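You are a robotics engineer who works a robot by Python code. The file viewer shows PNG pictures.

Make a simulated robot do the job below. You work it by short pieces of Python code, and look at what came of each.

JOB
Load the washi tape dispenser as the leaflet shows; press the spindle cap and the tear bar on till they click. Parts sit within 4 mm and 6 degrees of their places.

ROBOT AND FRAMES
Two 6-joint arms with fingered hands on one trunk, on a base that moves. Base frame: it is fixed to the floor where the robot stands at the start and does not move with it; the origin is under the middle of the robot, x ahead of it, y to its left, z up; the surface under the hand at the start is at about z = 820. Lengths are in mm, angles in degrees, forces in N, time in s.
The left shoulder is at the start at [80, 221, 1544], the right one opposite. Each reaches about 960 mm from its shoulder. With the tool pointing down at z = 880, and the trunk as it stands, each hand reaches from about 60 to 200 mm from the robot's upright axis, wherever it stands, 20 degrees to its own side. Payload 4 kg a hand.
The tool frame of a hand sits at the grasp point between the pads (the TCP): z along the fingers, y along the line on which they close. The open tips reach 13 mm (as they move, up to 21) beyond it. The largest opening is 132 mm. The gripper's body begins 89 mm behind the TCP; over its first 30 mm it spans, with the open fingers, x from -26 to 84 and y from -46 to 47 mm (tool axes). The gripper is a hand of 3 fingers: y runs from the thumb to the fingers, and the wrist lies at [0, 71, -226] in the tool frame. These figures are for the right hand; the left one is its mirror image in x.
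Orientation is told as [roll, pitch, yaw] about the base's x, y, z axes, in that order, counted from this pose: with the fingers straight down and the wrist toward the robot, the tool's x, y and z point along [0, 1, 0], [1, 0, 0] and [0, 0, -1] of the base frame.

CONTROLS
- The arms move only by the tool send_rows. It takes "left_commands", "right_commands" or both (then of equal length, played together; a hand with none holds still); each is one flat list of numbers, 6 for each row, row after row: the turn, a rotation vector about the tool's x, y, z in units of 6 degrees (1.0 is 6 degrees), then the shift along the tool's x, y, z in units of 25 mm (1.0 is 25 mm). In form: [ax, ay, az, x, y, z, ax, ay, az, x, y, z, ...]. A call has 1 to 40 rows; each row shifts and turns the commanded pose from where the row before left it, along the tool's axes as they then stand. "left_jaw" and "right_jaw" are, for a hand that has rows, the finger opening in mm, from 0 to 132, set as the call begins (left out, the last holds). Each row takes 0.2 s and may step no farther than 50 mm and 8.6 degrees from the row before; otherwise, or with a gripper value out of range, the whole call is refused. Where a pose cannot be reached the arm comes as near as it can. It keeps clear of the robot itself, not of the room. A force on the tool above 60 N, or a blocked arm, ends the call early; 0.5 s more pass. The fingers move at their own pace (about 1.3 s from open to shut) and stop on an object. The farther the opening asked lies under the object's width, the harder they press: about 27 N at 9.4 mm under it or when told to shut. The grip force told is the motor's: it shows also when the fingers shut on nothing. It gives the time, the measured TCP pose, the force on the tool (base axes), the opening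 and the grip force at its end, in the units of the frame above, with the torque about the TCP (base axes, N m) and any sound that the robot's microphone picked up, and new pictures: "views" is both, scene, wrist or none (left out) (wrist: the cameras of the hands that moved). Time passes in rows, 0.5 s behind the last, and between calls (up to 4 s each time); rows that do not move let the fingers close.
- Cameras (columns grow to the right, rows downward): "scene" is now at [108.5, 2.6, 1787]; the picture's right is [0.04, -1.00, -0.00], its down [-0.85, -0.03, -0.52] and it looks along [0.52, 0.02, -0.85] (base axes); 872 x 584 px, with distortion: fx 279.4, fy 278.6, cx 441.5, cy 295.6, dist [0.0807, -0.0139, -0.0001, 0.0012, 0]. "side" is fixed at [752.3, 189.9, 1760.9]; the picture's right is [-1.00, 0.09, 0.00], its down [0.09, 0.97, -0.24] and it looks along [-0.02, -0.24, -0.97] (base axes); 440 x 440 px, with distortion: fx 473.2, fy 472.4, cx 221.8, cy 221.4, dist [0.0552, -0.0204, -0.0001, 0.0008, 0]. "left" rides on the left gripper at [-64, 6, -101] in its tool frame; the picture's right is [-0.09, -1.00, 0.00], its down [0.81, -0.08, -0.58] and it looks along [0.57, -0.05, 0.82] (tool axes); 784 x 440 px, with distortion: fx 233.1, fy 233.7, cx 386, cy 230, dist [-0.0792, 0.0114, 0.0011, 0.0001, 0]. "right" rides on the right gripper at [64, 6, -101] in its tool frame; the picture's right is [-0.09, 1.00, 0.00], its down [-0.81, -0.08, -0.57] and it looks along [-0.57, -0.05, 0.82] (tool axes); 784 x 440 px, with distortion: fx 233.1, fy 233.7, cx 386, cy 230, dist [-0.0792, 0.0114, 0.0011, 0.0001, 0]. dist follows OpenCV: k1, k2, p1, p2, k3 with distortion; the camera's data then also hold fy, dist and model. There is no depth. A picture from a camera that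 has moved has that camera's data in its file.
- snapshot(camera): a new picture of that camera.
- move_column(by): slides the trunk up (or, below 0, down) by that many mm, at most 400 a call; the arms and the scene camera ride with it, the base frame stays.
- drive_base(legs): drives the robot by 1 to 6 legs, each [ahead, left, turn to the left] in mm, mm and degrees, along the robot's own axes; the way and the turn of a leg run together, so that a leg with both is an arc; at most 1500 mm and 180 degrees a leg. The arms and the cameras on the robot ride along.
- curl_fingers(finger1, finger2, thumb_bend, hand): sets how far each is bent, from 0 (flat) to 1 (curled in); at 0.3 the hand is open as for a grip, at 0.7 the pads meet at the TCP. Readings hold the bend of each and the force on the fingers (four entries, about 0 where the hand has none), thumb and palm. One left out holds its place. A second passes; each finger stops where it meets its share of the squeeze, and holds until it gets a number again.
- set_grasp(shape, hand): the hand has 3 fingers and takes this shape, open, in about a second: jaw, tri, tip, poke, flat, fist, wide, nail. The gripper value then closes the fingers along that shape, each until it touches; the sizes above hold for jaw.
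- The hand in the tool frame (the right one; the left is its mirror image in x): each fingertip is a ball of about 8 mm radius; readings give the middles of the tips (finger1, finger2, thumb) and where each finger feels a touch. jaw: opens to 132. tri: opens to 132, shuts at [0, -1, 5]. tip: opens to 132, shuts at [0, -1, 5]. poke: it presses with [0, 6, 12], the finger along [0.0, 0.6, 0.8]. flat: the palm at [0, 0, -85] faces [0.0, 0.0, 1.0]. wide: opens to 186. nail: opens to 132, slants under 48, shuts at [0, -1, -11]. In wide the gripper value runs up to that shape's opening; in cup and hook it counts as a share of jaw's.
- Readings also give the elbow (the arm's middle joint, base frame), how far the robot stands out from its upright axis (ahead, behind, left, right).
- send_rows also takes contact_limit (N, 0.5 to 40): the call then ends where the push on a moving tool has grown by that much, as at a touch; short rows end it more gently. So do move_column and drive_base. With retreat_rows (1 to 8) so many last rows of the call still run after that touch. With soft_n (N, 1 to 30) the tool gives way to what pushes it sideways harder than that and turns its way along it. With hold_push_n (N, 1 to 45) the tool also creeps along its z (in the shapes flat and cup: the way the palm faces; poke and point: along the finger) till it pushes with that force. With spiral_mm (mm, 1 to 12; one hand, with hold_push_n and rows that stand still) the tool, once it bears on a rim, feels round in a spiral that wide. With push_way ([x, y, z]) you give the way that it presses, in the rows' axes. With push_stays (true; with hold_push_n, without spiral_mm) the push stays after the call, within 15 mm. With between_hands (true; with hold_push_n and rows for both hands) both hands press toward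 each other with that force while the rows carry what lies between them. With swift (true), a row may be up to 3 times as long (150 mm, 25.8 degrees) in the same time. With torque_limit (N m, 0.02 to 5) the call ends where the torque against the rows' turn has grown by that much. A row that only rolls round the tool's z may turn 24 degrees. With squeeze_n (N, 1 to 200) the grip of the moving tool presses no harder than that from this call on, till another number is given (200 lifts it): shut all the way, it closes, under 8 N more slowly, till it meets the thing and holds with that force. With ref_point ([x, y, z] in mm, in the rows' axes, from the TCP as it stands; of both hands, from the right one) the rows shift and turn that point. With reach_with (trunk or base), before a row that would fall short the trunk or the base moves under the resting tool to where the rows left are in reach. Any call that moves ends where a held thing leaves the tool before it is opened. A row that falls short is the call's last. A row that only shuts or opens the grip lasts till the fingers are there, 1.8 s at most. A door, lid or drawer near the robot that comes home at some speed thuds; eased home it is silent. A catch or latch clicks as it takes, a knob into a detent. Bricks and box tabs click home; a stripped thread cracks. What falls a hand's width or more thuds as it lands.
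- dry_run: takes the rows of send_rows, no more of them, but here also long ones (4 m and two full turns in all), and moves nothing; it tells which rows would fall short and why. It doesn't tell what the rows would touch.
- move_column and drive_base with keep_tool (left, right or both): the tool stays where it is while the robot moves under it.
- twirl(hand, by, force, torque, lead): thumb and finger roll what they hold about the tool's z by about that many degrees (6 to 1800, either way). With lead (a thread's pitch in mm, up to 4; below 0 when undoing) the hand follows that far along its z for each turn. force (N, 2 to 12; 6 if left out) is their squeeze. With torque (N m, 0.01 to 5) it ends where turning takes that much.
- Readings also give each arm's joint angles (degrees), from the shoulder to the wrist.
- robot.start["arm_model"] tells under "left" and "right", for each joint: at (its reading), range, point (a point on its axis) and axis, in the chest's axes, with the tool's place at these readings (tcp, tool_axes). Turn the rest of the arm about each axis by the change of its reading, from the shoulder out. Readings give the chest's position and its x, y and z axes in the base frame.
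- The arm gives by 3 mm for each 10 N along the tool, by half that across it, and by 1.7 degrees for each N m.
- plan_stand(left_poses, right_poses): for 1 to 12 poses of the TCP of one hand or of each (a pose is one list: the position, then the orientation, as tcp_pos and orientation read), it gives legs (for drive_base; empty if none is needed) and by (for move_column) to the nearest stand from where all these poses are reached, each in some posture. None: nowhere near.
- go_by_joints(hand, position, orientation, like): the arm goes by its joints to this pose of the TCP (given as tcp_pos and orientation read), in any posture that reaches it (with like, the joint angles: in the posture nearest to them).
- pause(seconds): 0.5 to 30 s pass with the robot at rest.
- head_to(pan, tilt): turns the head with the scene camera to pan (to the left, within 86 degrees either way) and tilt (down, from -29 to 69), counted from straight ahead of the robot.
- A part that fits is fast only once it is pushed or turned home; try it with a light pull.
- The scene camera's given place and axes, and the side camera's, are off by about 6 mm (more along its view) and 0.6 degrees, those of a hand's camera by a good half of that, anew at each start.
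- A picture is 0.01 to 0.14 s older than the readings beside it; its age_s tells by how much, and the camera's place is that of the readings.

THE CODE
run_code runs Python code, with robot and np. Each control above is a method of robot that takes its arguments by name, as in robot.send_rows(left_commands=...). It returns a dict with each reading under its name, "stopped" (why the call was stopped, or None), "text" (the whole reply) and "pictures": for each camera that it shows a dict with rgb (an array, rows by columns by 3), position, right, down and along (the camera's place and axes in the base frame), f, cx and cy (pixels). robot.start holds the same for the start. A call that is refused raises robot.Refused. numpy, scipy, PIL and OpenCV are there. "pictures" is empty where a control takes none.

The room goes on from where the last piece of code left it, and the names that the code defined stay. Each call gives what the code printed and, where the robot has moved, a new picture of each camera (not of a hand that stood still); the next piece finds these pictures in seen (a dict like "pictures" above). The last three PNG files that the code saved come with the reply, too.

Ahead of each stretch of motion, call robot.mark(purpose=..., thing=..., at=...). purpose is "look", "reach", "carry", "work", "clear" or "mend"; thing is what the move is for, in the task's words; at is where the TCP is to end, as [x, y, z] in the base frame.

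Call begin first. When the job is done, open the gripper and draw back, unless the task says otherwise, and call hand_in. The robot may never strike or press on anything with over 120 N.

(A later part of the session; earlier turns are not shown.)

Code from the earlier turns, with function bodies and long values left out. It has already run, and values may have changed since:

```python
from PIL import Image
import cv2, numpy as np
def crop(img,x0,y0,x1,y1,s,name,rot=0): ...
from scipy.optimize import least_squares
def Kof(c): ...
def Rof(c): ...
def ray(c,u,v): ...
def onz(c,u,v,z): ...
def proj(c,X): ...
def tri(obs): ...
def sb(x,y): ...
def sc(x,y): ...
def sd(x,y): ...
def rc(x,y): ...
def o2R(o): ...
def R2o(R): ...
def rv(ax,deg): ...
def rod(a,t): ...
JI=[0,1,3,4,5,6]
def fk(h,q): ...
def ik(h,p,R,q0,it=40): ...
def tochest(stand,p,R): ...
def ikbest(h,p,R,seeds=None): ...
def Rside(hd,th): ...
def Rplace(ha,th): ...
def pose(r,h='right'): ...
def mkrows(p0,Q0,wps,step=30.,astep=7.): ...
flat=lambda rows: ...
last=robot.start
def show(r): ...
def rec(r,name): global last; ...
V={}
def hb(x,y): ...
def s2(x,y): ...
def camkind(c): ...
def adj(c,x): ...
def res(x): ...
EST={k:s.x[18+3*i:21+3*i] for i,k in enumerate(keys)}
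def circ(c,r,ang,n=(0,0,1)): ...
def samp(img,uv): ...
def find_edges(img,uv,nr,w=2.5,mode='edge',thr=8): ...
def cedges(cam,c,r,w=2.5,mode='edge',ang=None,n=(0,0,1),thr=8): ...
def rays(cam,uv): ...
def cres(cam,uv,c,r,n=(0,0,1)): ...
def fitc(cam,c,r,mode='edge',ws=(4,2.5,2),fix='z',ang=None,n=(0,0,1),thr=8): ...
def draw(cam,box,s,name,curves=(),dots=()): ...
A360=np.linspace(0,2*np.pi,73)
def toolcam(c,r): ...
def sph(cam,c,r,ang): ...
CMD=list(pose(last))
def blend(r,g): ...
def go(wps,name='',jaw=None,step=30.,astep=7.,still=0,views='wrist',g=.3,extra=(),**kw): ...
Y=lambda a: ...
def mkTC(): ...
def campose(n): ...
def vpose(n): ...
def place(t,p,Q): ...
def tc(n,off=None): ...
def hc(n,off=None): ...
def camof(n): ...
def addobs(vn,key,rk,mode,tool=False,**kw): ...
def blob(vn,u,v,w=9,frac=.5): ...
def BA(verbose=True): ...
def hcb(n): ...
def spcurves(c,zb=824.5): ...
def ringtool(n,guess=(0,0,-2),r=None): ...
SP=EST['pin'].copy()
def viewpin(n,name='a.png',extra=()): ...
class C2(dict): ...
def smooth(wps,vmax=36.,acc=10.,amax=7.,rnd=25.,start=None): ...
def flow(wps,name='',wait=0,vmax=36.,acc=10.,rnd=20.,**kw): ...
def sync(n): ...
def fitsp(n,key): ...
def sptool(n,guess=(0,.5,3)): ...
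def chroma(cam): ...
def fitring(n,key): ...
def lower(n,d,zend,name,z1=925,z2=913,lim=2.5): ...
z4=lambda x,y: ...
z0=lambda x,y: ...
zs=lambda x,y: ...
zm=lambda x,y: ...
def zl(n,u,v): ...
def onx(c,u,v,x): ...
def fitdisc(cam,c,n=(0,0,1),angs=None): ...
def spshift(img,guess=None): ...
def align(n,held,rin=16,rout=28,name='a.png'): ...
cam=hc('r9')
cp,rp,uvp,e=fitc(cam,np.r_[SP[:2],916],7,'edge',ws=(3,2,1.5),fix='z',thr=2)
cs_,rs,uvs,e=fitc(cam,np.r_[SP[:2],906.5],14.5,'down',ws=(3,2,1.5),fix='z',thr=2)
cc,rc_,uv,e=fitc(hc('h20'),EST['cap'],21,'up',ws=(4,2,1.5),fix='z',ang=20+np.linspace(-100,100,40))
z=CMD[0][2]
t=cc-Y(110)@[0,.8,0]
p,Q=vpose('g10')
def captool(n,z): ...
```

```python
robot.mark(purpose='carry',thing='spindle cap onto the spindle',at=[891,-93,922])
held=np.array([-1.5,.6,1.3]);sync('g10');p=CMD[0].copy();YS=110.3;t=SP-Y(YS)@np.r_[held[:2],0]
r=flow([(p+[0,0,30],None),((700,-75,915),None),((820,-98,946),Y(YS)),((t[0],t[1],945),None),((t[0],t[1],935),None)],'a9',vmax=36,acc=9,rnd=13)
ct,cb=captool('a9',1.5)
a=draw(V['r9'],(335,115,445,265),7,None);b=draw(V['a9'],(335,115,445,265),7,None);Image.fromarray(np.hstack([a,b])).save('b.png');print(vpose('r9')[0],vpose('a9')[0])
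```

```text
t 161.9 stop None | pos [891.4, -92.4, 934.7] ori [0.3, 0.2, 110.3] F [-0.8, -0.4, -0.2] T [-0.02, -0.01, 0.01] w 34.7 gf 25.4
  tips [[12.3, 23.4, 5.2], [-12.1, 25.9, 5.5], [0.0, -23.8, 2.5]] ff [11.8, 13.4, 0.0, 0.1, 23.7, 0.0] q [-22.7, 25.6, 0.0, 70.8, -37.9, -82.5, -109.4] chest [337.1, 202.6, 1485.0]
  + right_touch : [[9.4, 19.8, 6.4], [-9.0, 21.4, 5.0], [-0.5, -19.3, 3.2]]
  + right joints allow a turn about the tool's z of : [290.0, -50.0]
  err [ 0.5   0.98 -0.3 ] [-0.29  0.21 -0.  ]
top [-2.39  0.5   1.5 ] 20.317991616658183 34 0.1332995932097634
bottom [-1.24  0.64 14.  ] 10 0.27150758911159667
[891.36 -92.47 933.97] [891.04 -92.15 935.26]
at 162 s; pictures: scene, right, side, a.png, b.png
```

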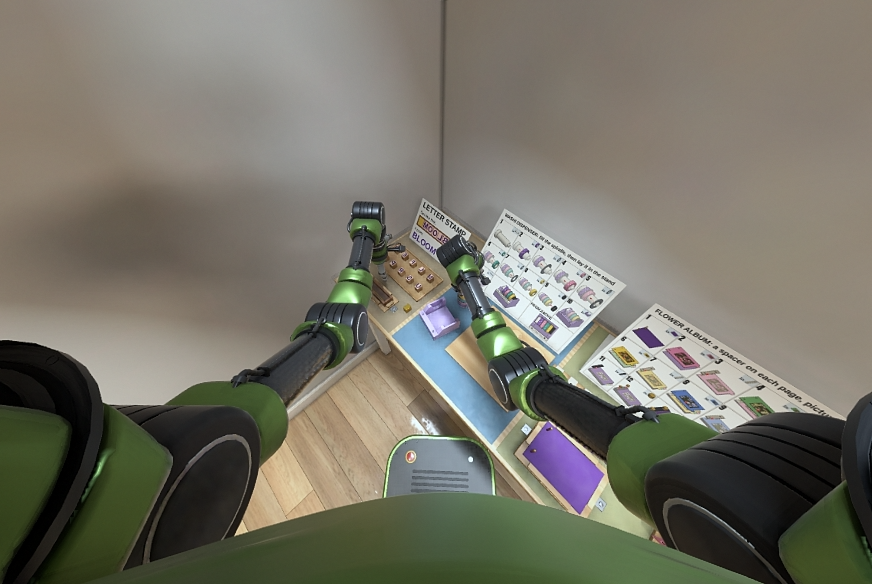

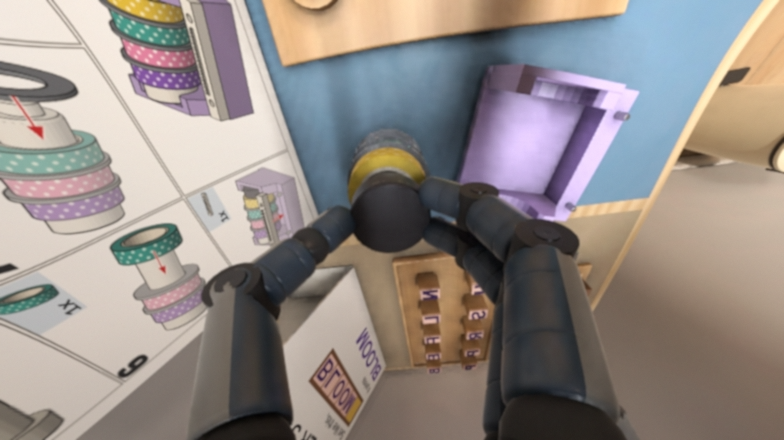

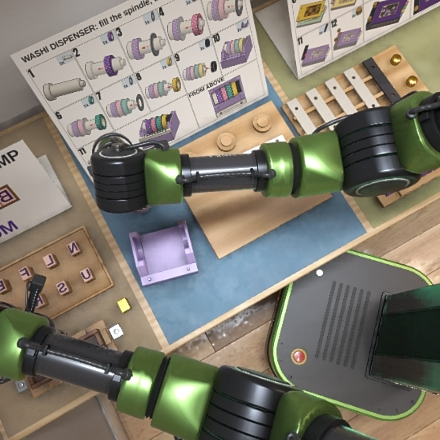

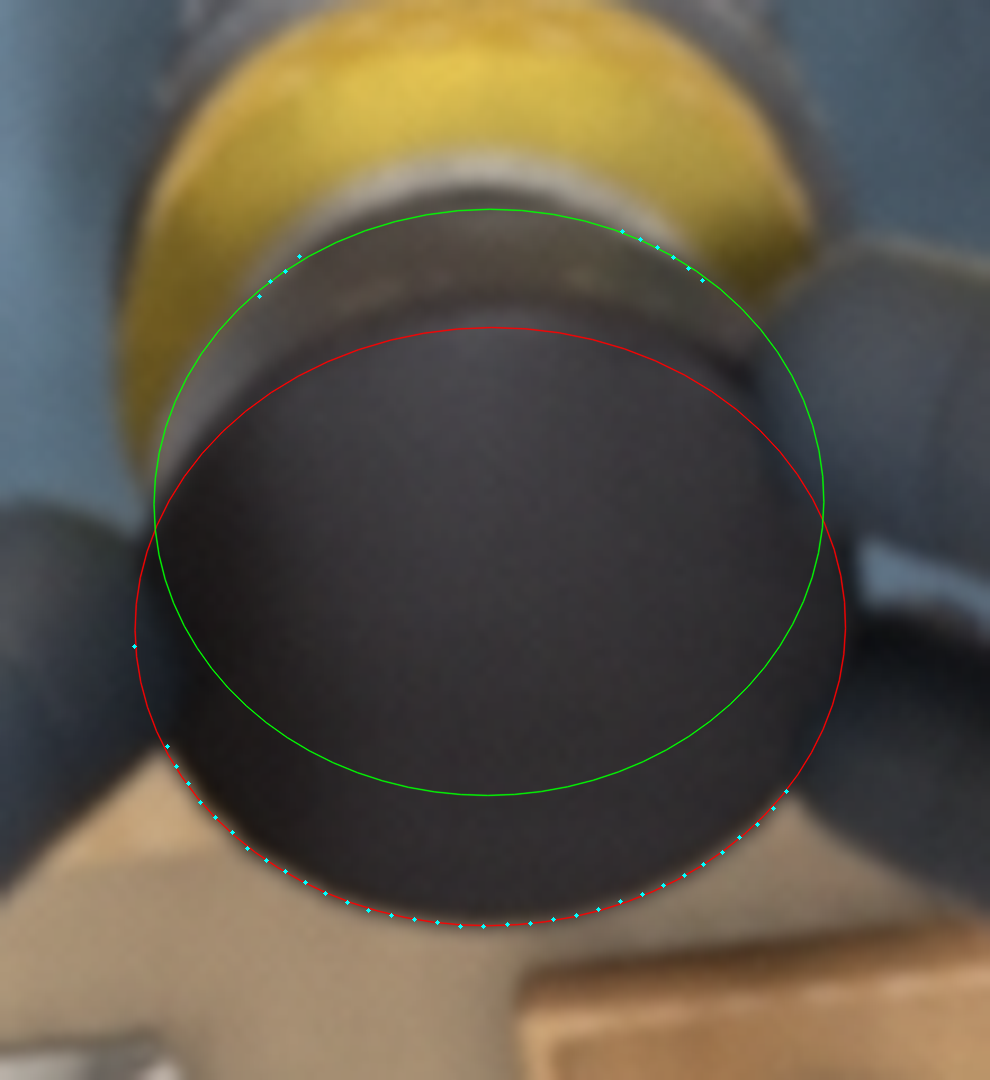

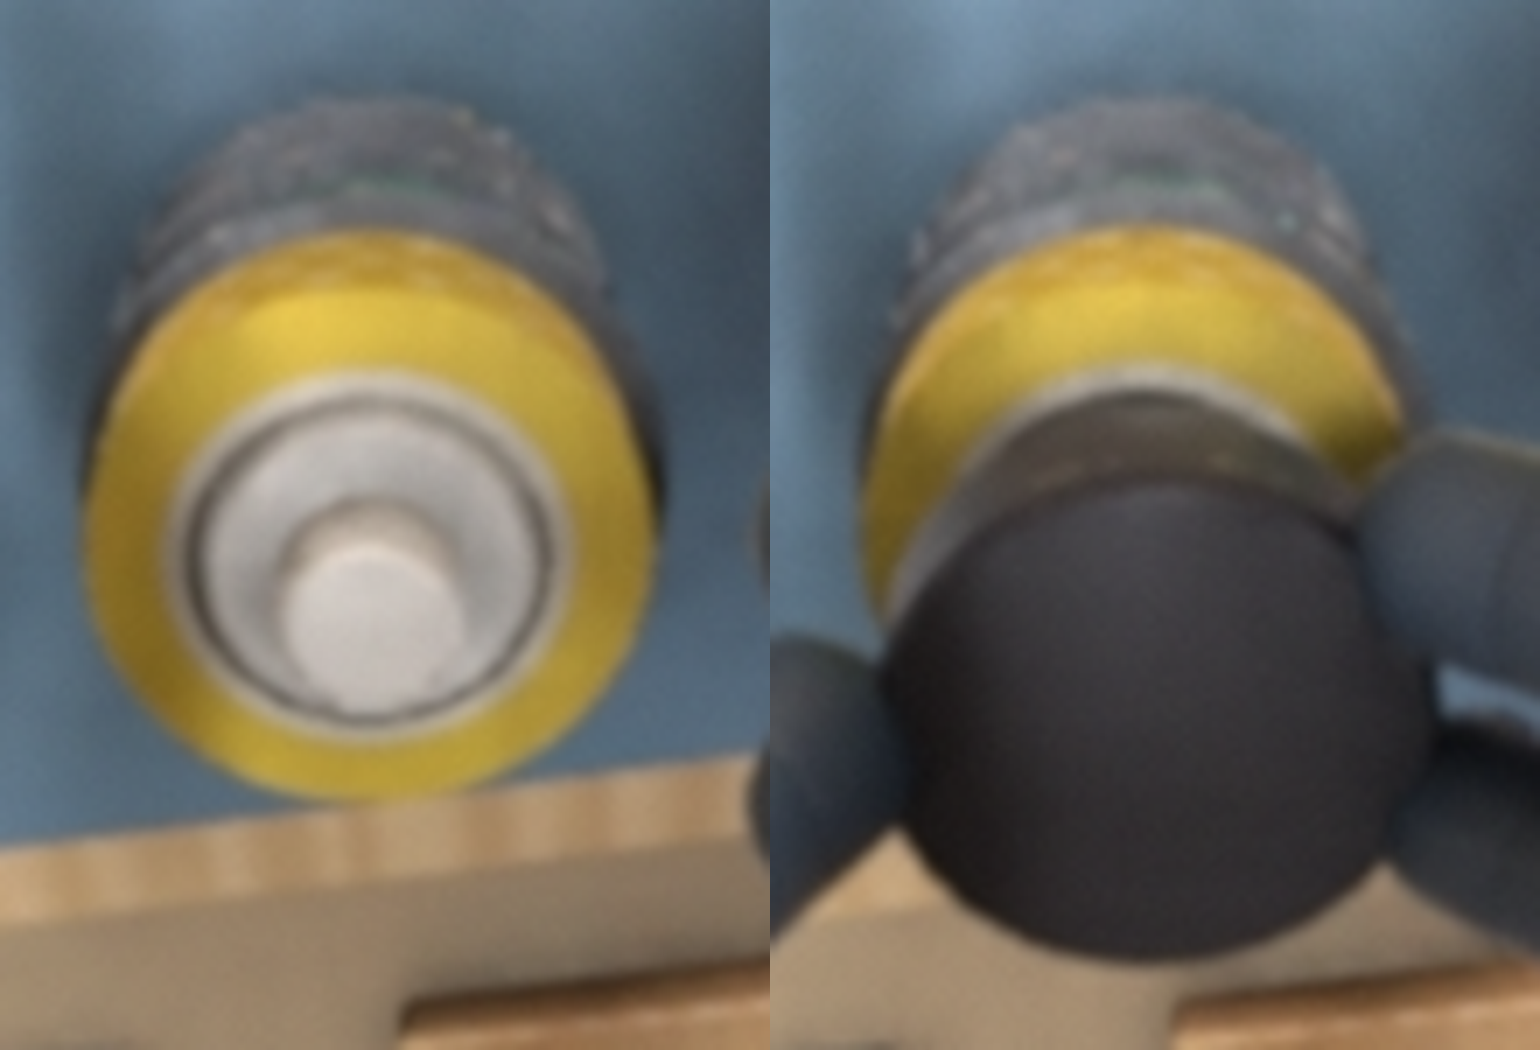

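```python
def yel(n):
    cam=hc(n);cb=dict(cam);im=cam['rgb'].astype(float);cb['rgb']=np.repeat(np.clip(128+(im[...,0]-im[...,2]),0,255)[...,None],3,-1)
    c,rr,uv,e=fitc(cb,np.r_[SP[:2],890.5],24.7,'down',ws=(3,2,1.5),fix='zr',ang=200+np.linspace(-55,55,40),thr=3)
    c2,rr,uv2,e2=fitc(cb,np.r_[SP[:2],905.5],18.1,'up',ws=(3,2,1.5),fix='zr',ang=200+np.linspace(-40,40,30),thr=3)
    print(n,c,len(uv),round(e,2),c2,len(uv2),round(e2,2));return (c+c2)/2
dy=yel('a9')-yel('r9');p,Q=vpose('a9');held=np.array([-1.6,.6,14.]);hcen=p+Q@held
axis=np.array([892.1,-92.28])+dy[:2];print(dy,axis,hcen,axis-hcen[:2],R2o(Q))
```

```text
a9 [891.58 -91.9  890.5 ] 40 0.17 [891.72 -91.89 905.5 ] 30 0.1
r9 [892.18 -92.41 890.5 ] 40 0.18 [892.35 -92.3  905.5 ] 30 0.07
[-0.62  0.46  0.  ] [891.48 -91.82] [892.29 -91.08 921.25] [-0.81 -0.74] [  0.25   0.12 110.35]
at 162 s; pictures: none, as the robot has not moved
```

```python
sync('a9');t=CMD[0][:2]+[-.8,-.75]
r=go([((t[0],t[1],933.5),None,2),((t[0],t[1],920),None,1.5)],'d9',contact_limit=4);print(vpose('d9')[0]);print(r['text'][-300:])
```

```text
t 164.9 stop stopped in row 11 (right hand): the force on the tool changed by as much as was asked; the commanded pose now lies on the row's line, as far along as the tool got | pos [890.0, -92.4, 923.2] ori [0.1, 0.2, 110.5] F [0.5, -0.4, 1.7] T [0.06, 0.03, 0.03] w 34.5 gf 24.8
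  tips [[12.3, 23.4, 5.2], [-12.1, 25.9, 5.5], [0.3, -25.9, 3.1]] ff [12.0, 13.8, 0.0, 0.1, 23.5, 0.0] q [-22.5, 25.5, 0.0, 68.7, -38.0, -80.7, -108.1] chest [336.8, 202.8, 1485.0]
  + right_touch : [[9.1, 19.9, 5.8], [-9.1, 21.2, 5.0], [-1.6, -19.6, 2.6]]
  + right joints allow a turn about the tool's z of : [140.0, -50.0]
  + stopped in row 11 (right hand) : the force on the tool changed by as much as was asked; the commanded pose now lies on the row's line, as far along as the tool got
  err [-0.24  0.5   3.2 ] [-0.02 -0.17  0.15]
[890.31 -92.85 922.54]
8, 202.8, 1485.0]
chest axes: [[0.9271, -0.3748, -0.0032], [0.3748, 0.9271, -0.0006], [0.0032, -0.0007, 1.0]]
head pan, tilt: [2.3, 58.2]
stopped in row 11 (right hand): the force on the tool changed by as much as was asked; the commanded pose now lies on the row's line, as far along as the tool got
at 165 s; pictures: scene, right, side
```

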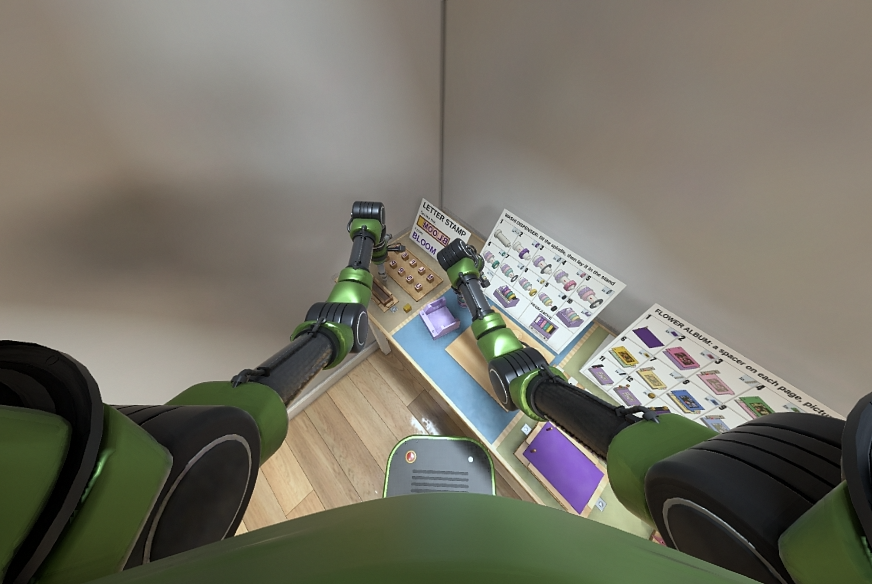

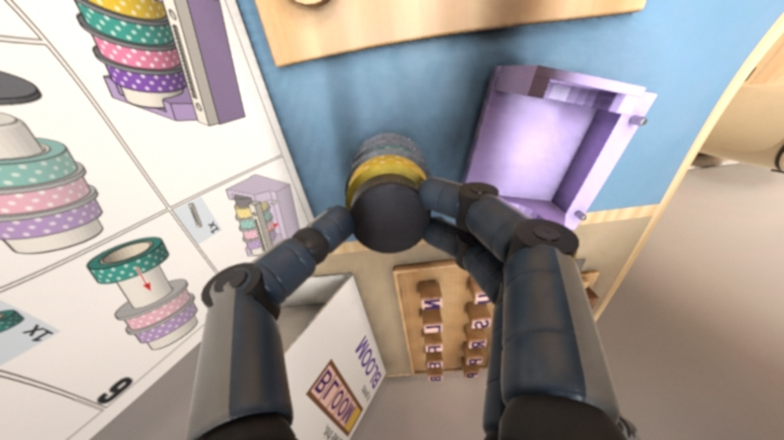

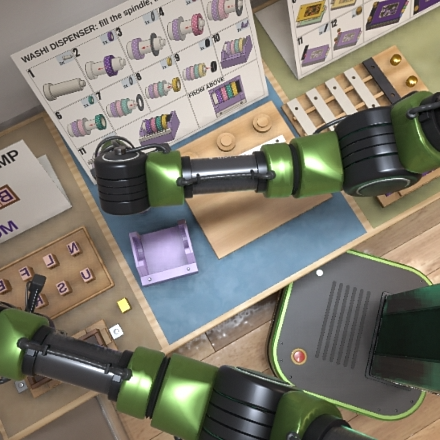

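```python
robot.mark(purpose='work',thing='spindle cap (press till it clicks)',at=[890.3,-92.8,921])
r=go([],'p1',still=6,hold_push_n=18);print(vpose('p1')[0])
```

```text
t 166.4 stop None | pos [890.7, -93.3, 919.0] ori [0.0, 0.2, 110.3] F [-1.7, 0.0, 15.9] T [0.07, 0.1, -0.01] w 35.3 gf 24.9
  tips [[12.3, 23.4, 5.2], [-11.9, 25.1, 5.0], [0.3, -25.9, 3.1]] ff [16.0, 14.9, 0.0, 0.0, 27.7, 0.0] q [-22.5, 25.8, 0.0, 67.4, -38.1, -79.7, -107.4] chest [334.6, 204.1, 1484.7]
  + left_mean force : [0.08, -0.08, 0.07]
  + right_mean force : [-0.7, -0.14, 12.05]
  + right_touch : [[8.9, 19.0, 5.0], [-9.2, 20.8, 4.0], [-0.4, -19.3, 2.4]]
  + right joints allow a turn about the tool's z of : [90.0, -50.0]
  + heard : snap
  err [ 0.7 -0.9 -4.2] [ 0.03 -0.09 -0.2 ]
[890.6  -93.18 918.36]
at 166 s; pictures: scene, right, side
```

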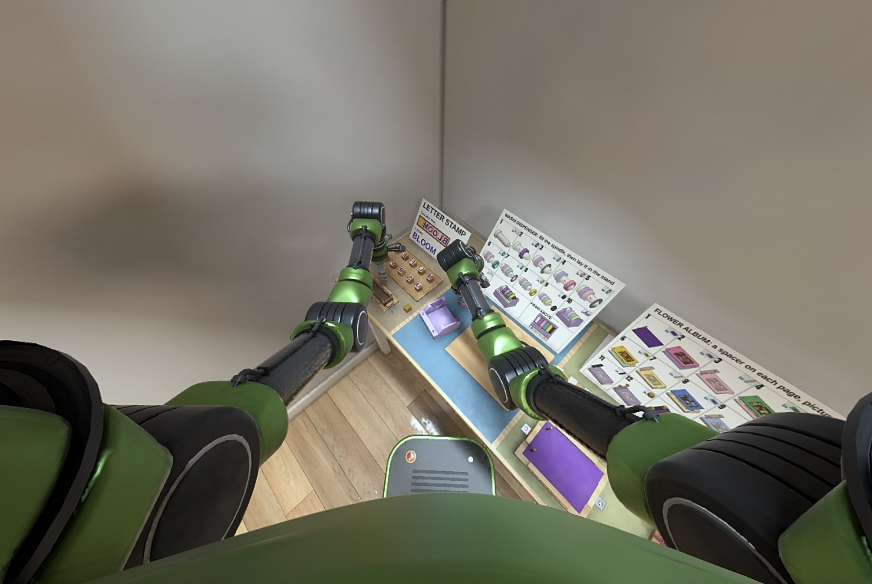

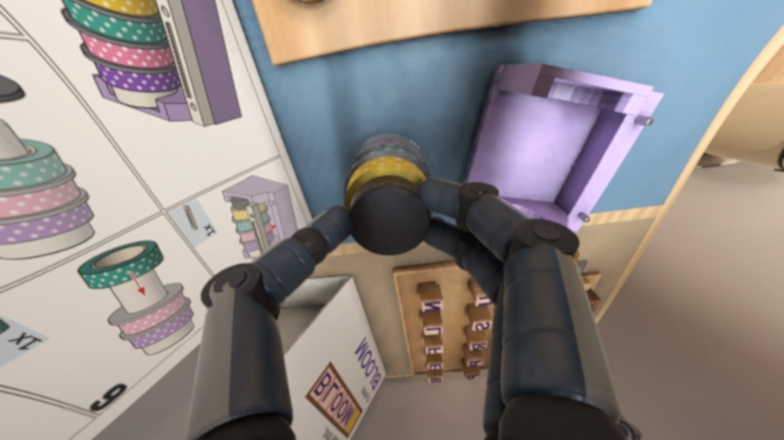

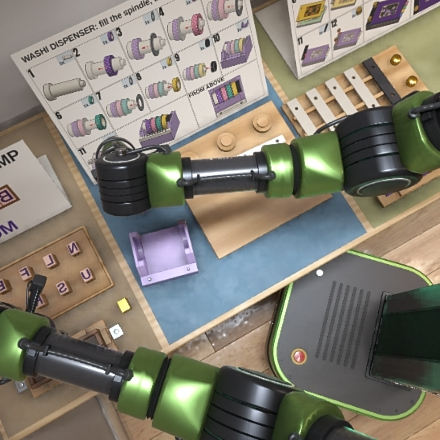

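```python
crop(V['a6']['rgb'],455,25,665,225,7,'a.png')
crop(V['a2']['rgb'],450,0,660,215,7,'b.png')
crop(V['g7']['rgb'],350,265,510,425,8,'c.png')
```

```text
at 166 s; pictures: a.png, b.png, c.png
```

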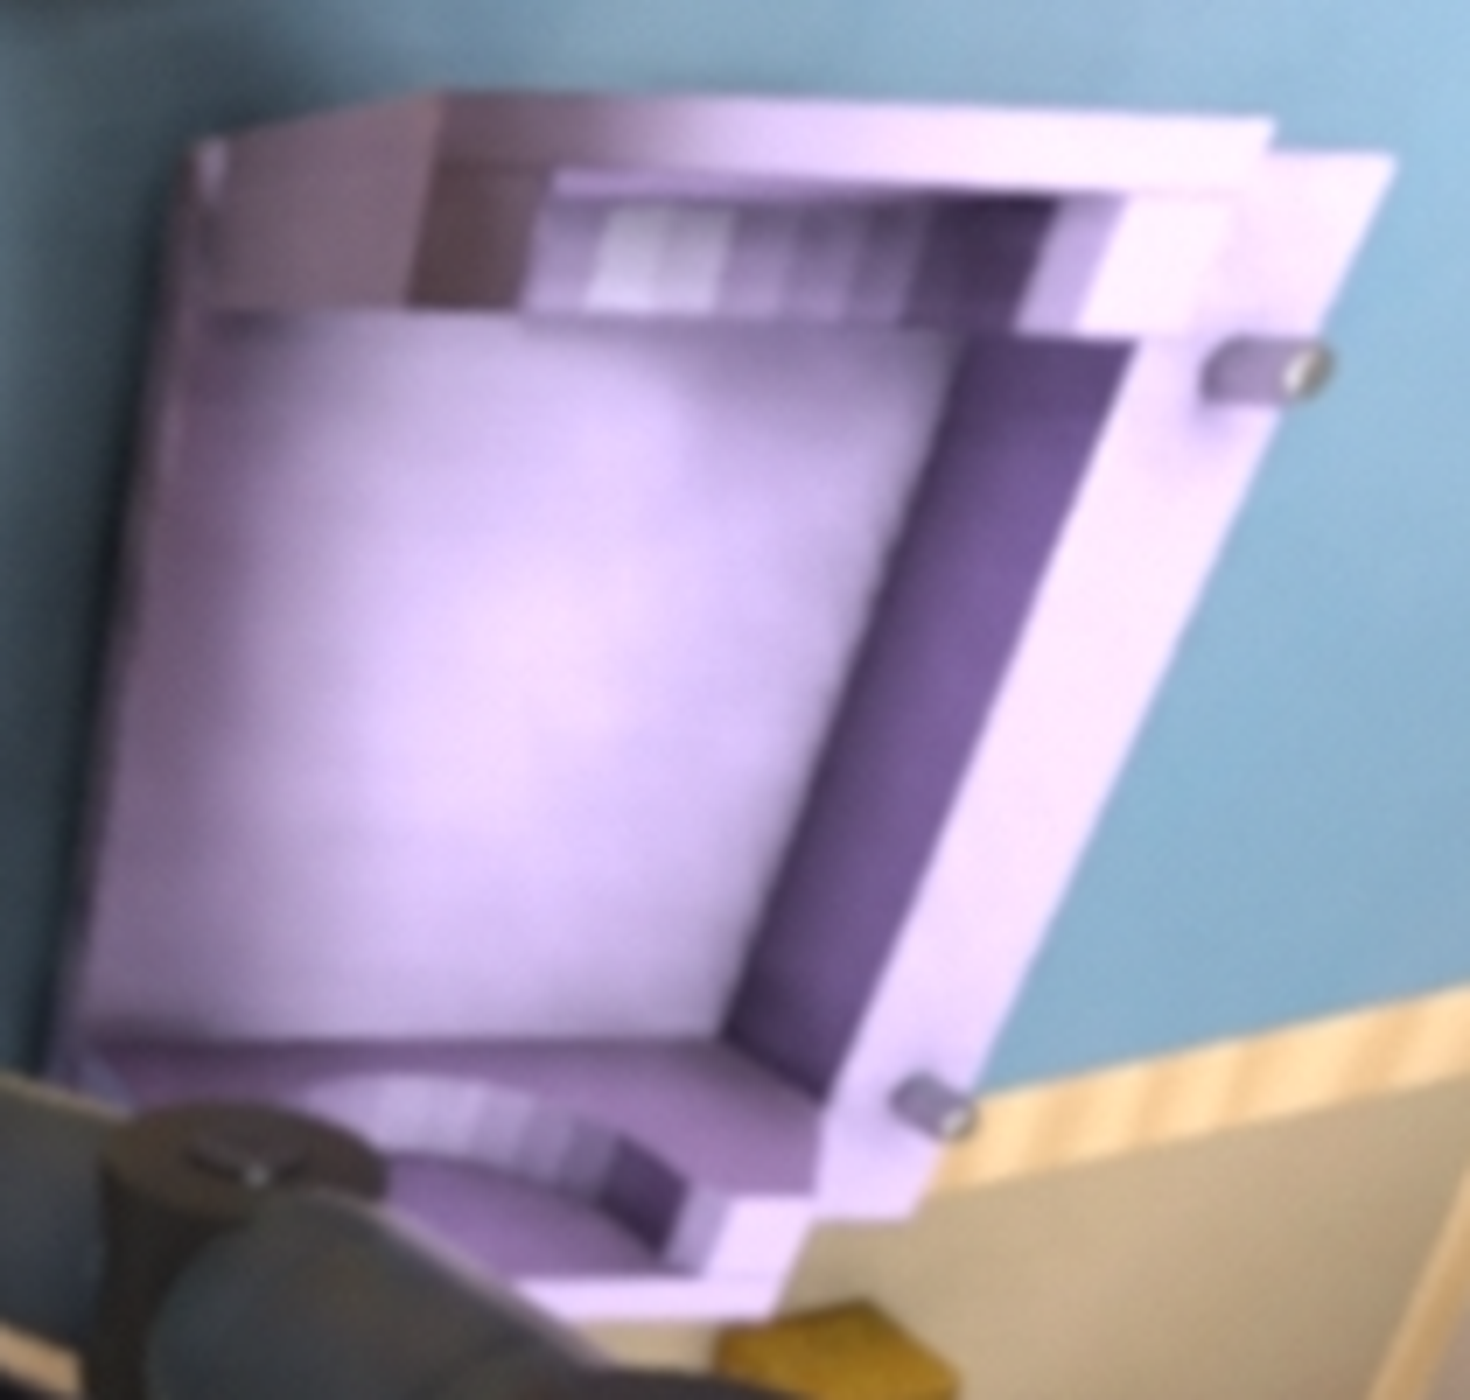

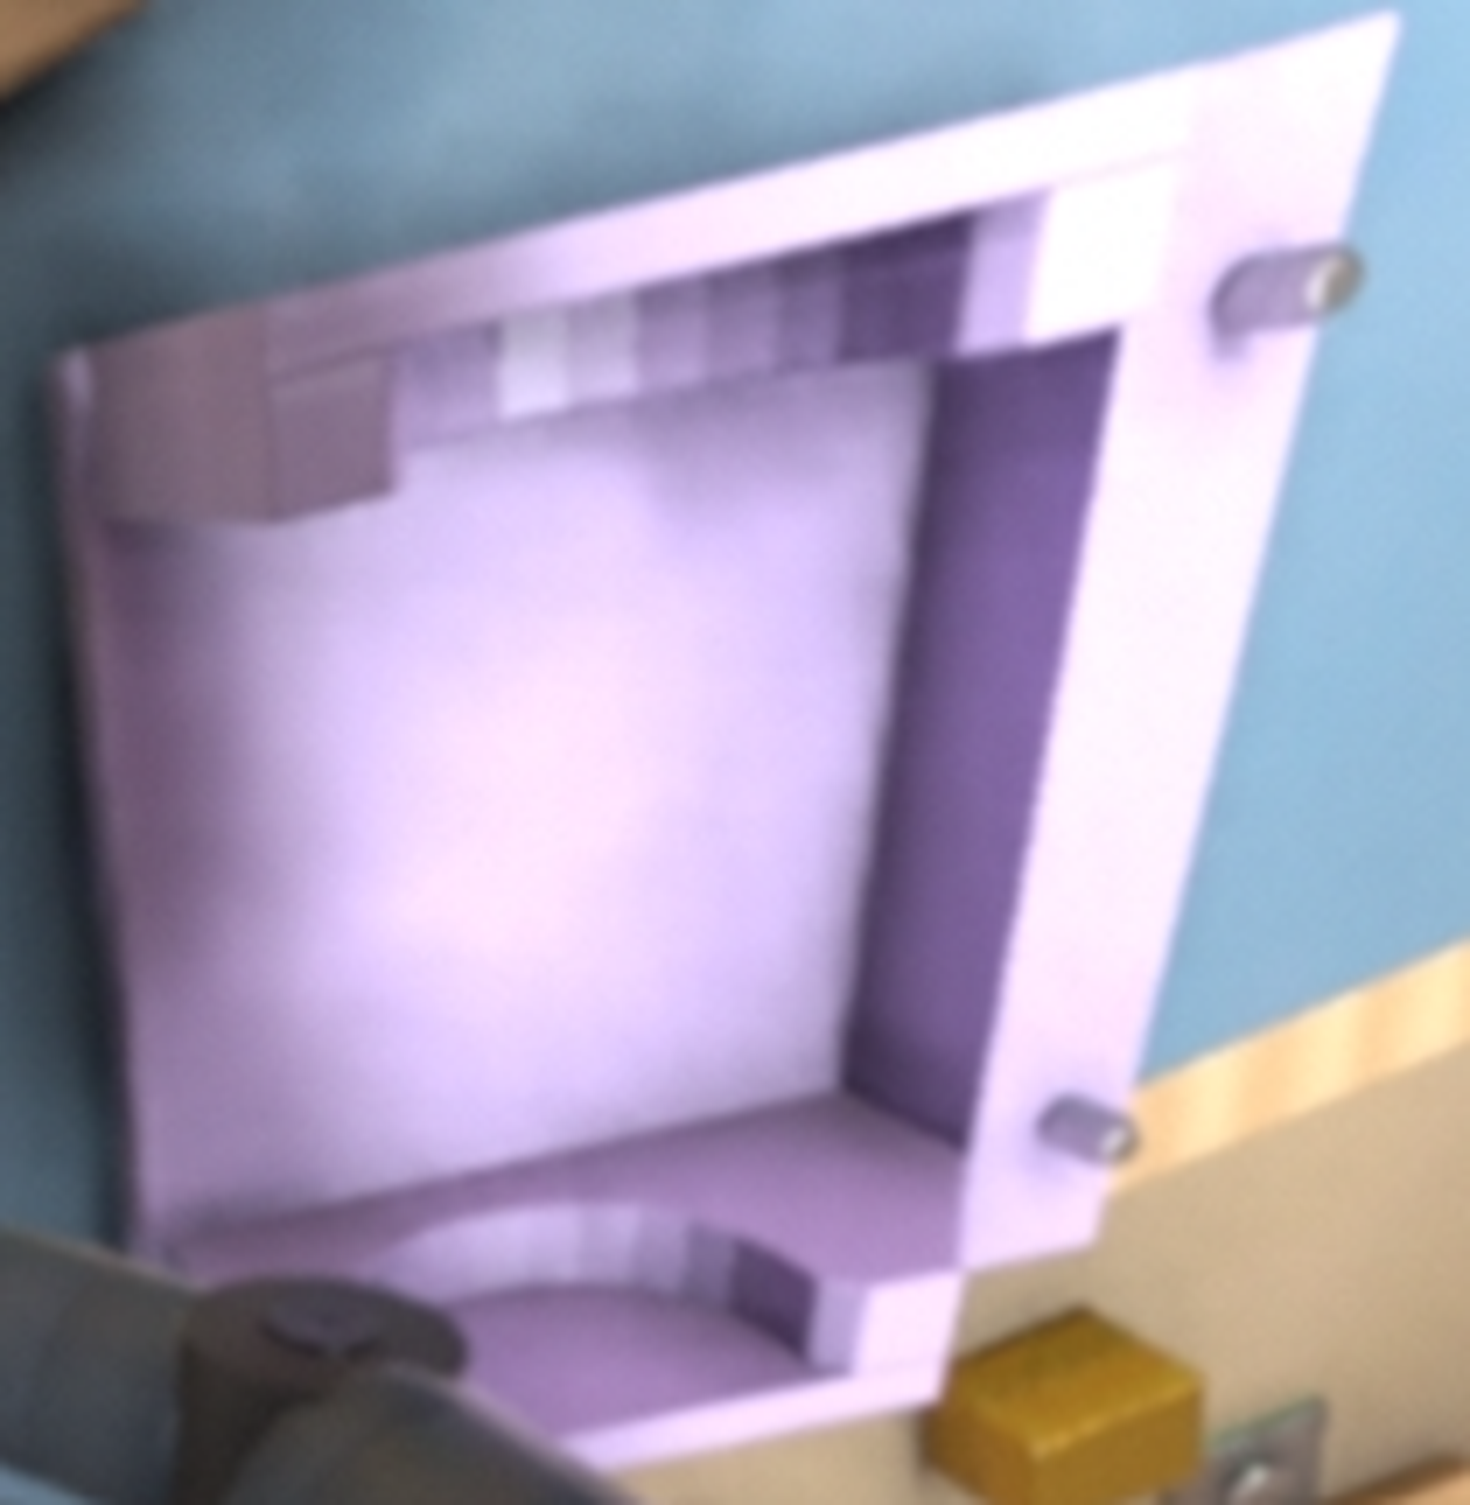

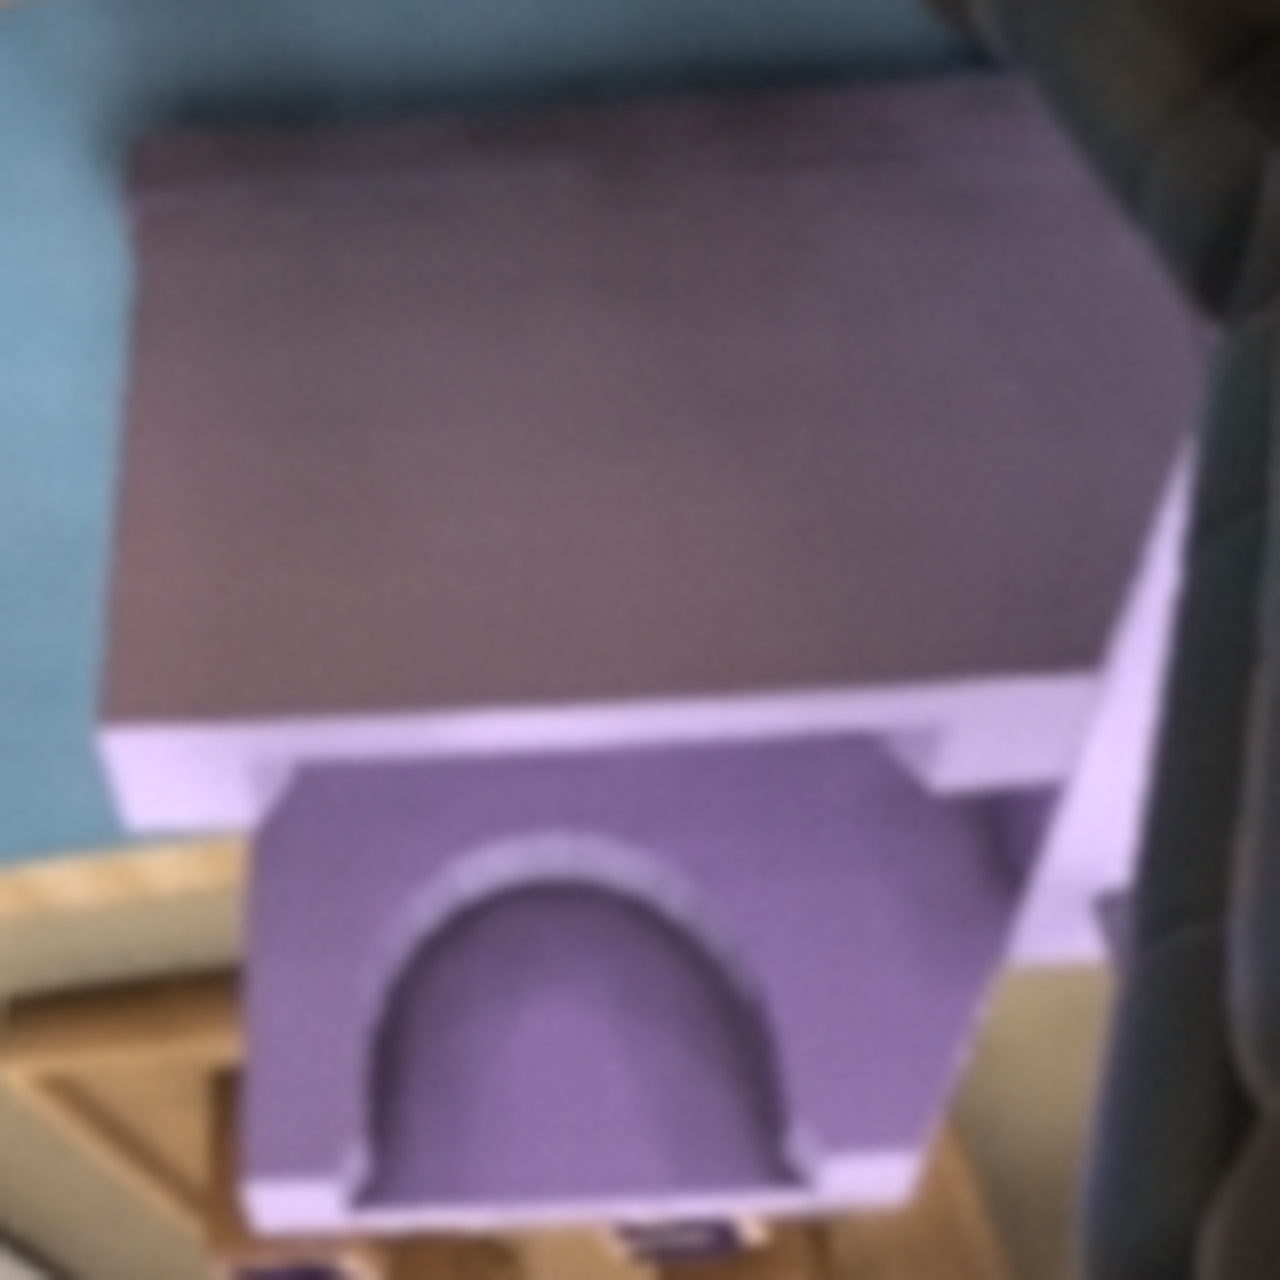

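```python
SO=[]
def so(n,org,sc_,lst):
    for ex,(x,y) in lst: SO.append((n,ex,org[0]+x/sc_-.5,org[1]+y/sc_-.5))
so('a6',(455,25),7,[('-Lo,tb,zt',(440,92)),('-Lw,tb,zt',(408,308)),('-Lw,-tc,zt',(523,315)),('-Li,-tc,zt',(553,170)),('-Lo,tf,zt',(1275,121)),('-Li,tc,zt',(1126,193)),('-Lw,tc,zt',(1078,334)),('-Lo,t2,zf',(1396,156)),('-Lw,t1,zf',(1140,340)),('Lw,t1,zf',(826,1100)),('Lw,tf,zt',(815,1196)),('Lo,tf,zt',(771,1315)),('Li,tc,zt',(700,1274)),('Lw,tc,zt',(733,1196)),('Lo,t2,zf',(912,1219)),('Lw,t1,zb',(722,1035)),('-sp,tp,zp',(1309,371)),('sp,tp,zp',(957,1121)),('-sp,tp,zf',(1225,370)),('sp,tp,zf',(912,1096))])
so('a2',(450,0),7,[('-Lo,tb,zt',(265,313)),('-Lw,tb,zt',(275,522)),('-Lw,-tc,zt',(395,492)),('-Li,tc,zt',(1052,188)),('-Lw,tc,zt',(1027,343)),('-Lo,t2,zf',(1400,10)),('-Lw,t1,zf',(1120,328)),('Lw,t1,zf',(968,1143)),('Lw,tf,zt',(962,1270)),('Lo,tf,zt',(940,1398)),('Li,tc,zt',(852,1374)),('Lw,tc,zt',(868,1286)),('Lo,t2,zf',(1097,1243)),('Lw,t1,zb',(840,1092)),('-sp,tp,zp',(1336,278)),('sp,tp,zp',(1117,1141)),('-sp,tp,zf',(1240,300)),('sp,tp,zf',(1062,1120))])
so('g7',(350,265),8,[('-Lo,tb,zt',(98,728)),('-Lw,tb,zt',(125,830)),('-Lo,tf,zt',(1105,670)),('-Lw,tc,zt',(935,795)),('Lw,tb,zt',(242,1183)),('Lo,tb,zt',(253,1232)),('Lw,tf,zt',(920,1150)),('Lo,tf,zt',(908,1200)),('Li,-tc,zt',(350,1207)),('Li,tc,zt',(820,1190)),('Lw,0,zc-tr',(560,832)),('Li,0,zc-tr',(565,878)),('Lw,tr,zt-ch',(785,1125)),('Lw,-tr,zt-ch',(366,1145))])
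so('side0',(115,165),10,[('Lo,tb,zt',(136,682)),('-Lo,tb,zt',(696,537)),('Lo,t2,zf',(277,1205)),('-Lo,t2,zf',(832,1055)),('sp,tp,zp',(344,1140)),('-sp,tp,zp',(733,1038))])
SM=dict(x0=851,y0=10,th=9,Lo=57,Li=52,Lw=42,zt=885,tb=-37,tf=37,tc=25,tr=22,zc=865,t1=45,t2=65,zf=855,zb=826,sp=38,tp=55,zp=864,ch=3)
def SW(m,L):
    L=np.atleast_2d(np.array(L,float));return L@rv([0,0,1],m['th']).T+[m['x0'],m['y0'],0]
def fitstand():
    ks=list(SM);vs=sorted({o[0] for o in SO});C={n:camof(n) for n in vs}
    def res(x):
        m=dict(zip(ks,x));dv=x[len(ks):].reshape(-1,6);cams={n:adj(C[n],dv[i]) for i,n in enumerate(vs)}
        o=[(proj(cams[n],SW(m,eval(ex,{},m)))[0]-[u,v])/.4 for n,ex,u,v in SO]
        o+=[dv[i]/([.6,.6,.6,.1,.1,.1] if n!='side0' else [1.5,1.5,3,.1,.1,.1]) for i,n in enumerate(vs)];return np.concatenate(o)
    s=least_squares(res,np.r_[[SM[k] for k in ks],np.zeros(6*len(vs))],loss='soft_l1');sg=np.sqrt(np.diag(np.linalg.inv(s.jac.T@s.jac)))
    SM.update(zip(ks,s.x));print({k:(round(float(SM[k]),1),round(float(g),1)) for k,g in zip(ks,sg)},np.sqrt(np.mean(s.fun**2)))
    for o,e in zip(SO,s.fun[:2*len(SO)].reshape(-1,2)):
        if np.abs(e).max()>2.5: print(o[:2],e)
fitstand()
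```

```text
{'x0': (850.7, 0.6), 'y0': (6.5, 0.5), 'th': (9.6, 0.1), 'Lo': (54.8, 0.2), 'Li': (49.8, 0.2), 'Lw': (40.0, 0.2), 'zt': (880.3, 0.7), 'tb': (-33.9, 0.2), 'tf': (33.8, 0.2), 'tc': (24.1, 0.1), 'tr': (21.0, 0.5), 'zc': (868.6, 1.0), 't1': (49.8, 0.4), 't2': (67.7, 0.5), 'zf': (857.7, 0.8), 'zb': (835.9, 1.0), 'sp': (37.9, 0.2), 'tp': (60.1, 0.4), 'zp': (866.4, 0.8), 'ch': (3.1, 0.2)} 1.5997693701838036
('a6', '-Lo,tb,zt') [ 2.7  -1.59]
('a6', 'Lw,t1,zf') [-0.44  2.71]
('a2', '-Lo,tb,zt') [-1.52 -4.  ]
('a2', '-Lw,t1,zf') [  2.67 -12.78]
('a2', 'Lw,t1,zf') [-0.75  3.79]
('a2', '-sp,tp,zf') [ 0.55 -2.97]
('g7', '-Lw,tc,zt') [-0.91 -2.99]
('g7', 'Lw,0,zc-tr') [-3.44  1.66]
('g7', 'Li,0,zc-tr') [-4.99 -0.9 ]
at 166 s; pictures: none, as the robot has not moved
```

```python
stand=(332.3,208.3,-22.1,1484.5)
def hand_spheres(w):
    S=[]
    def link(a,b,ra,rb,n=4):
        for f in np.linspace(0,1,n): S.append(np.r_[np.array(a)*(1-f)+np.array(b)*f,ra*(1-f)+rb*f])
    for x in (12,-12):
        tip=(x,w/2+8.3,5);dip=(x,w/2+17-(w-60)*.1,-22);pip=(x,53+(w-60)*.25,-52);mcp=(x,35,-95)
        link(tip,dip,8.5,11);link(dip,pip,11,13);link(pip,mcp,13,14)
    tip=(0,-w/2-8.8,4);dip=(0,-w/2-17+(w-60)*.1,-23);pip=(0,-59-(w-60)*.25,-52);mcp=(0,-35,-95)
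    link(tip,dip,9,10);link(dip,pip,10,13);link(pip,mcp,13,14)
    link((0,-22,-113),(0,22,-113),30,30,3);link((30,6,-112),(70,6,-102),14,20,3);link((0,0,-140),(0,71,-226),47,58);link((-50,10,-150),(-55,10,-150),18,18,1)
    return np.array(S)
HS={}
LP=np.array([864.9,-193.3,826.]);nLf=np.array([-0.399*.88,0.917*.88,.476])
def boxd(P_,lo,hi): return np.linalg.norm(np.maximum(np.maximum(np.array(lo)-P_,P_-np.array(hi)),0),axis=1)
def clear(p,Q,w,q=None,sp=True,carry=None):
    S=hand_spheres(w)
    if carry is not None: S=np.vstack([S,carry])
    X=p+S[:,:3]@Q.T;r_=S[:,3]
    L=(X-[SM['x0'],SM['y0'],0])@rv([0,0,1],SM['th'])
    o={'leaf':((X-LP)@nLf-r_).min(),'table':(X[:,2]-r_-845).min(),
       'stand':min((boxd(L,lo,hi)-r_).min() for lo,hi in [((40,-34,820),(55,42,880.3)),((-55,-34,820),(-40,42,880.3)),((-55,50,820),(55,68,866))])}
    if sp: o['spindle']=(np.hypot(np.maximum(np.hypot(X[:,0]-SP[0],X[:,1]-SP[1])-28,0),np.maximum(X[:,2]-921,0))-r_).min()
    return o
Qc=rv([0,0,1],stand[2])
def jpath(pA,RA,qA,pB,RB,qB,via,n=8):
    qa=ik('right',*tochest(stand,pA,RA),qA)[0];qb=ik('right',*tochest(stand,pB,RB),qB)[0];out=[]
    via=np.array([pA]+list(via)+[pB],float)
    from math import comb
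    for f in np.linspace(0,1,n+1)[1:]:
        m=len(via)-1;p=sum(comb(m,i)*f**i*(1-f)**(m-i)*via[i] for i in range(m+1))
        out.append((p,RB if f==1 else Qc@fk('right',qa+f*(qb-qa))[1]))
    return out,qa,qb
def check(rows,q,w,**kw):
    for i,(p,Q,*_) in enumerate(rows):
        q,ok,m=ik('right',*tochest(stand,p,Q),q)
        print(i,np.round(p),np.round(R2o(Q)),ok,np.round(q),round(m.min()),{k:round(v) for k,v in clear(p,Q,w,**kw).items()})
    return q
SP[:2]=[891.7,-92.0]
RS=Rside(17,22);G=np.r_[SP[:2],872.]-RS@[0,0.5,2.5]
pre=G-75*RS[:,2]
qnow=np.array(last['right_joint angles'])[JI]
pA=np.array([870,-95,958.])
wp,qa,qb=jpath(pA,Y(108),qnow,pre,RS,[8,10,71,72,-79,11],[(790,-85,985),(790,-110,925)])
print(qa,qb)
sync('p1');CMD[0][2]=920
rowsA=smooth([((890.5,-93,945),None),(pA,Y(108))]+wp,vmax=40,acc=10,amax=7.5,rnd=15)
q=check(rowsA,qnow,72)
q=check([(G-d_*RS[:,2],RS) for d_ in (50,25,0)],q,72)
```

```text
[ -21.94   23.     77.87  -37.61  -87.16 -110.97] [ 11.85   4.29  69.91  73.09 -88.44  -1.24]
0 [891. -93. 930.] [ -0.   0. 110.] True [ -22.   26.   69.  -38.  -81. -109.] 34 {'leaf': 71, 'table': 71, 'stand': 44, 'spindle': 9}
1 [885. -94. 946.] [ -0.   0. 110.] True [ -22.   25.   73.  -38.  -84. -110.] 31 {'leaf': 80, 'table': 87, 'stand': 60, 'spindle': 18}
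2 [869. -95. 958.] [ -1.  -1. 107.] True [ -21.   23.   78.  -36.  -88. -110.] 27 {'leaf': 91, 'table': 99, 'stand': 73, 'spindle': 28}
3 [859. -94. 961.] [ -3.  -6. 103.] True [ -19.   21.   82.  -32.  -90. -108.] 25 {'leaf': 95, 'table': 98, 'stand': 76, 'spindle': 29}
4 [850. -93. 963.] [ -6. -11.  98.] True [ -17.   20.   85.  -27.  -92. -105.] 23 {'leaf': 98, 'table': 96, 'stand': 79, 'spindle': 32}
5 [842. -93. 964.] [ -8. -16.  94.] True [ -15.   18.   88.  -22.  -94. -102.] 21 {'leaf': 98, 'table': 94, 'stand': 83, 'spindle': 35}
6 [836. -93. 964.] [ -9. -21.  89.] True [-12.  17.  89. -18. -96. -98.] 19 {'leaf': 98, 'table': 90, 'stand': 87, 'spindle': 39}
7 [829. -93. 964.] [ -9. -26.  84.] True [-10.  16.  91. -13. -98. -94.] 17 {'leaf': 98, 'table': 87, 'stand': 90, 'spindle': 43}
8 [824. -93. 963.] [ -9. -31.  79.] True [ -8.  14.  92.  -9. -99. -90.] 16 {'leaf': 99, 'table': 83, 'stand': 93, 'spindle': 48}
9 [819. -94. 962.] [ -8. -36.  73.] True [  -6.   13.   92.   -4. -100.  -85.] 15 {'leaf': 100, 'table': 78, 'stand': 95, 'spindle': 53}
10 [815. -95. 960.] [ -6. -41.  66.] True [  -4.   12.   92.    0. -100.  -81.] 15 {'leaf': 102, 'table': 74, 'stand': 91, 'spindle': 58}
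11 [811. -96. 958.] [ -3. -45.  59.] True [  -2.   11.   92.    4. -101.  -76.] 14 {'leaf': 105, 'table': 70, 'stand': 86, 'spindle': 62}
12 [809. -97. 955.] [  2. -48.  50.] True [   0.   10.   92.    9. -101.  -72.] 14 {'leaf': 107, 'table': 65, 'stand': 81, 'spindle': 60}
13 [807. -98. 952.] [  8. -51.  40.] True [   2.    9.   91.   13. -101.  -67.] 14 {'leaf': 100, 'table': 61, 'stand': 77, 'spindle': 58}
14 [805. -99. 949.] [ 15. -53.  29.] True [   3.    8.   91.   17. -101.  -62.] 14 {'leaf': 95, 'table': 57, 'stand': 73, 'spindle': 56}
15 [ 804. -100.  946.] [ 23. -54.  17.] True [   5.    8.   90.   21. -101.  -57.] 14 {'leaf': 90, 'table': 53, 'stand': 68, 'spindle': 52}
16 [ 803. -101.  942.] [ 32. -54.   5.] True [   6.    7.   88.   25. -101.  -53.] 14 {'leaf': 87, 'table': 50, 'stand': 64, 'spindle': 49}
17 [ 803. -103.  939.] [ 39. -52.  -7.] True [   7.    6.   87.   29. -100.  -48.] 15 {'leaf': 84, 'table': 47, 'stand': 60, 'spindle': 46}
18 [ 803. -104.  935.] [ 46. -50. -18.] True [  8.   6.  86.  33. -99. -43.] 16 {'leaf': 83, 'table': 45, 'stand': 56, 'spindle': 43}
19 [ 803. -105.  931.] [ 52. -46. -27.] True [  9.   5.  85.  37. -99. -38.] 16 {'leaf': 83, 'table': 43, 'stand': 51, 'spindle': 41}
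20 [ 804. -106.  927.] [ 57. -42. -35.] True [ 10.   5.  83.  41. -98. -34.] 17 {'leaf': 83, 'table': 42, 'stand': 47, 'spindle': 39}
21 [ 805. -107.  923.] [ 60. -37. -42.] True [ 11.   4.  82.  45. -97. -29.] 18 {'leaf': 79, 'table': 41, 'stand': 43, 'spindle': 39}
22 [ 808. -108.  920.] [ 63. -32. -48.] True [ 11.   4.  80.  49. -96. -25.] 19 {'leaf': 74, 'table': 40, 'stand': 38, 'spindle': 39}
23 [ 810. -109.  916.] [ 65. -27. -54.] True [ 11.   4.  78.  53. -95. -20.] 20 {'leaf': 70, 'table': 40, 'stand': 35, 'spindle': 37}
24 [ 812. -110.  912.] [ 67. -21. -59.] True [ 12.   4.  77.  58. -93. -16.] 22 {'leaf': 67, 'table': 40, 'stand': 32, 'spindle': 36}
25 [ 815. -111.  909.] [ 68. -15. -63.] True [ 12.   4.  75.  62. -92. -11.] 23 {'leaf': 63, 'table': 42, 'stand': 29, 'spindle': 36}
26 [ 818. -112.  906.] [ 68.  -9. -67.] True [ 12.   4.  73.  66. -91.  -7.] 24 {'leaf': 60, 'table': 43, 'stand': 29, 'spindle': 37}
27 [ 820. -112.  903.] [ 68.  -5. -70.] True [ 12.   4.  71.  70. -90.  -4.] 25 {'leaf': 58, 'table': 40, 'stand': 29, 'spindle': 39}
28 [ 822. -112.  902.] [ 68.  -2. -72.] True [ 12.   4.  70.  72. -89.  -2.] 26 {'leaf': 57, 'table': 37, 'stand': 30, 'spindle': 40}
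29 [ 823. -113.  901.] [ 68.  -0. -73.] True [ 12.   4.  70.  73. -88.  -1.] 27 {'leaf': 57, 'table': 35, 'stand': 30, 'spindle': 40}
0 [ 845. -106.  892.] [ 68.   0. -73.] True [  9.   8.  64.  74. -85.  -3.] 30 {'leaf': 50, 'table': 25, 'stand': 23, 'spindle': 23}
1 [867. -99. 882.] [ 68.   0. -73.] True [  7.  11.  57.  75. -82.  -5.] 33 {'leaf': 43, 'table': 16, 'stand': 15, 'spindle': 10}
2 [889. -92. 873.] [ 68.   0. -73.] True [  5.  16.  50.  76. -80.  -8.] 35 {'leaf': 36, 'table': 6, 'stand': 7, 'spindle': 7}
at 166 s; pictures: none, as the robot has not moved
```

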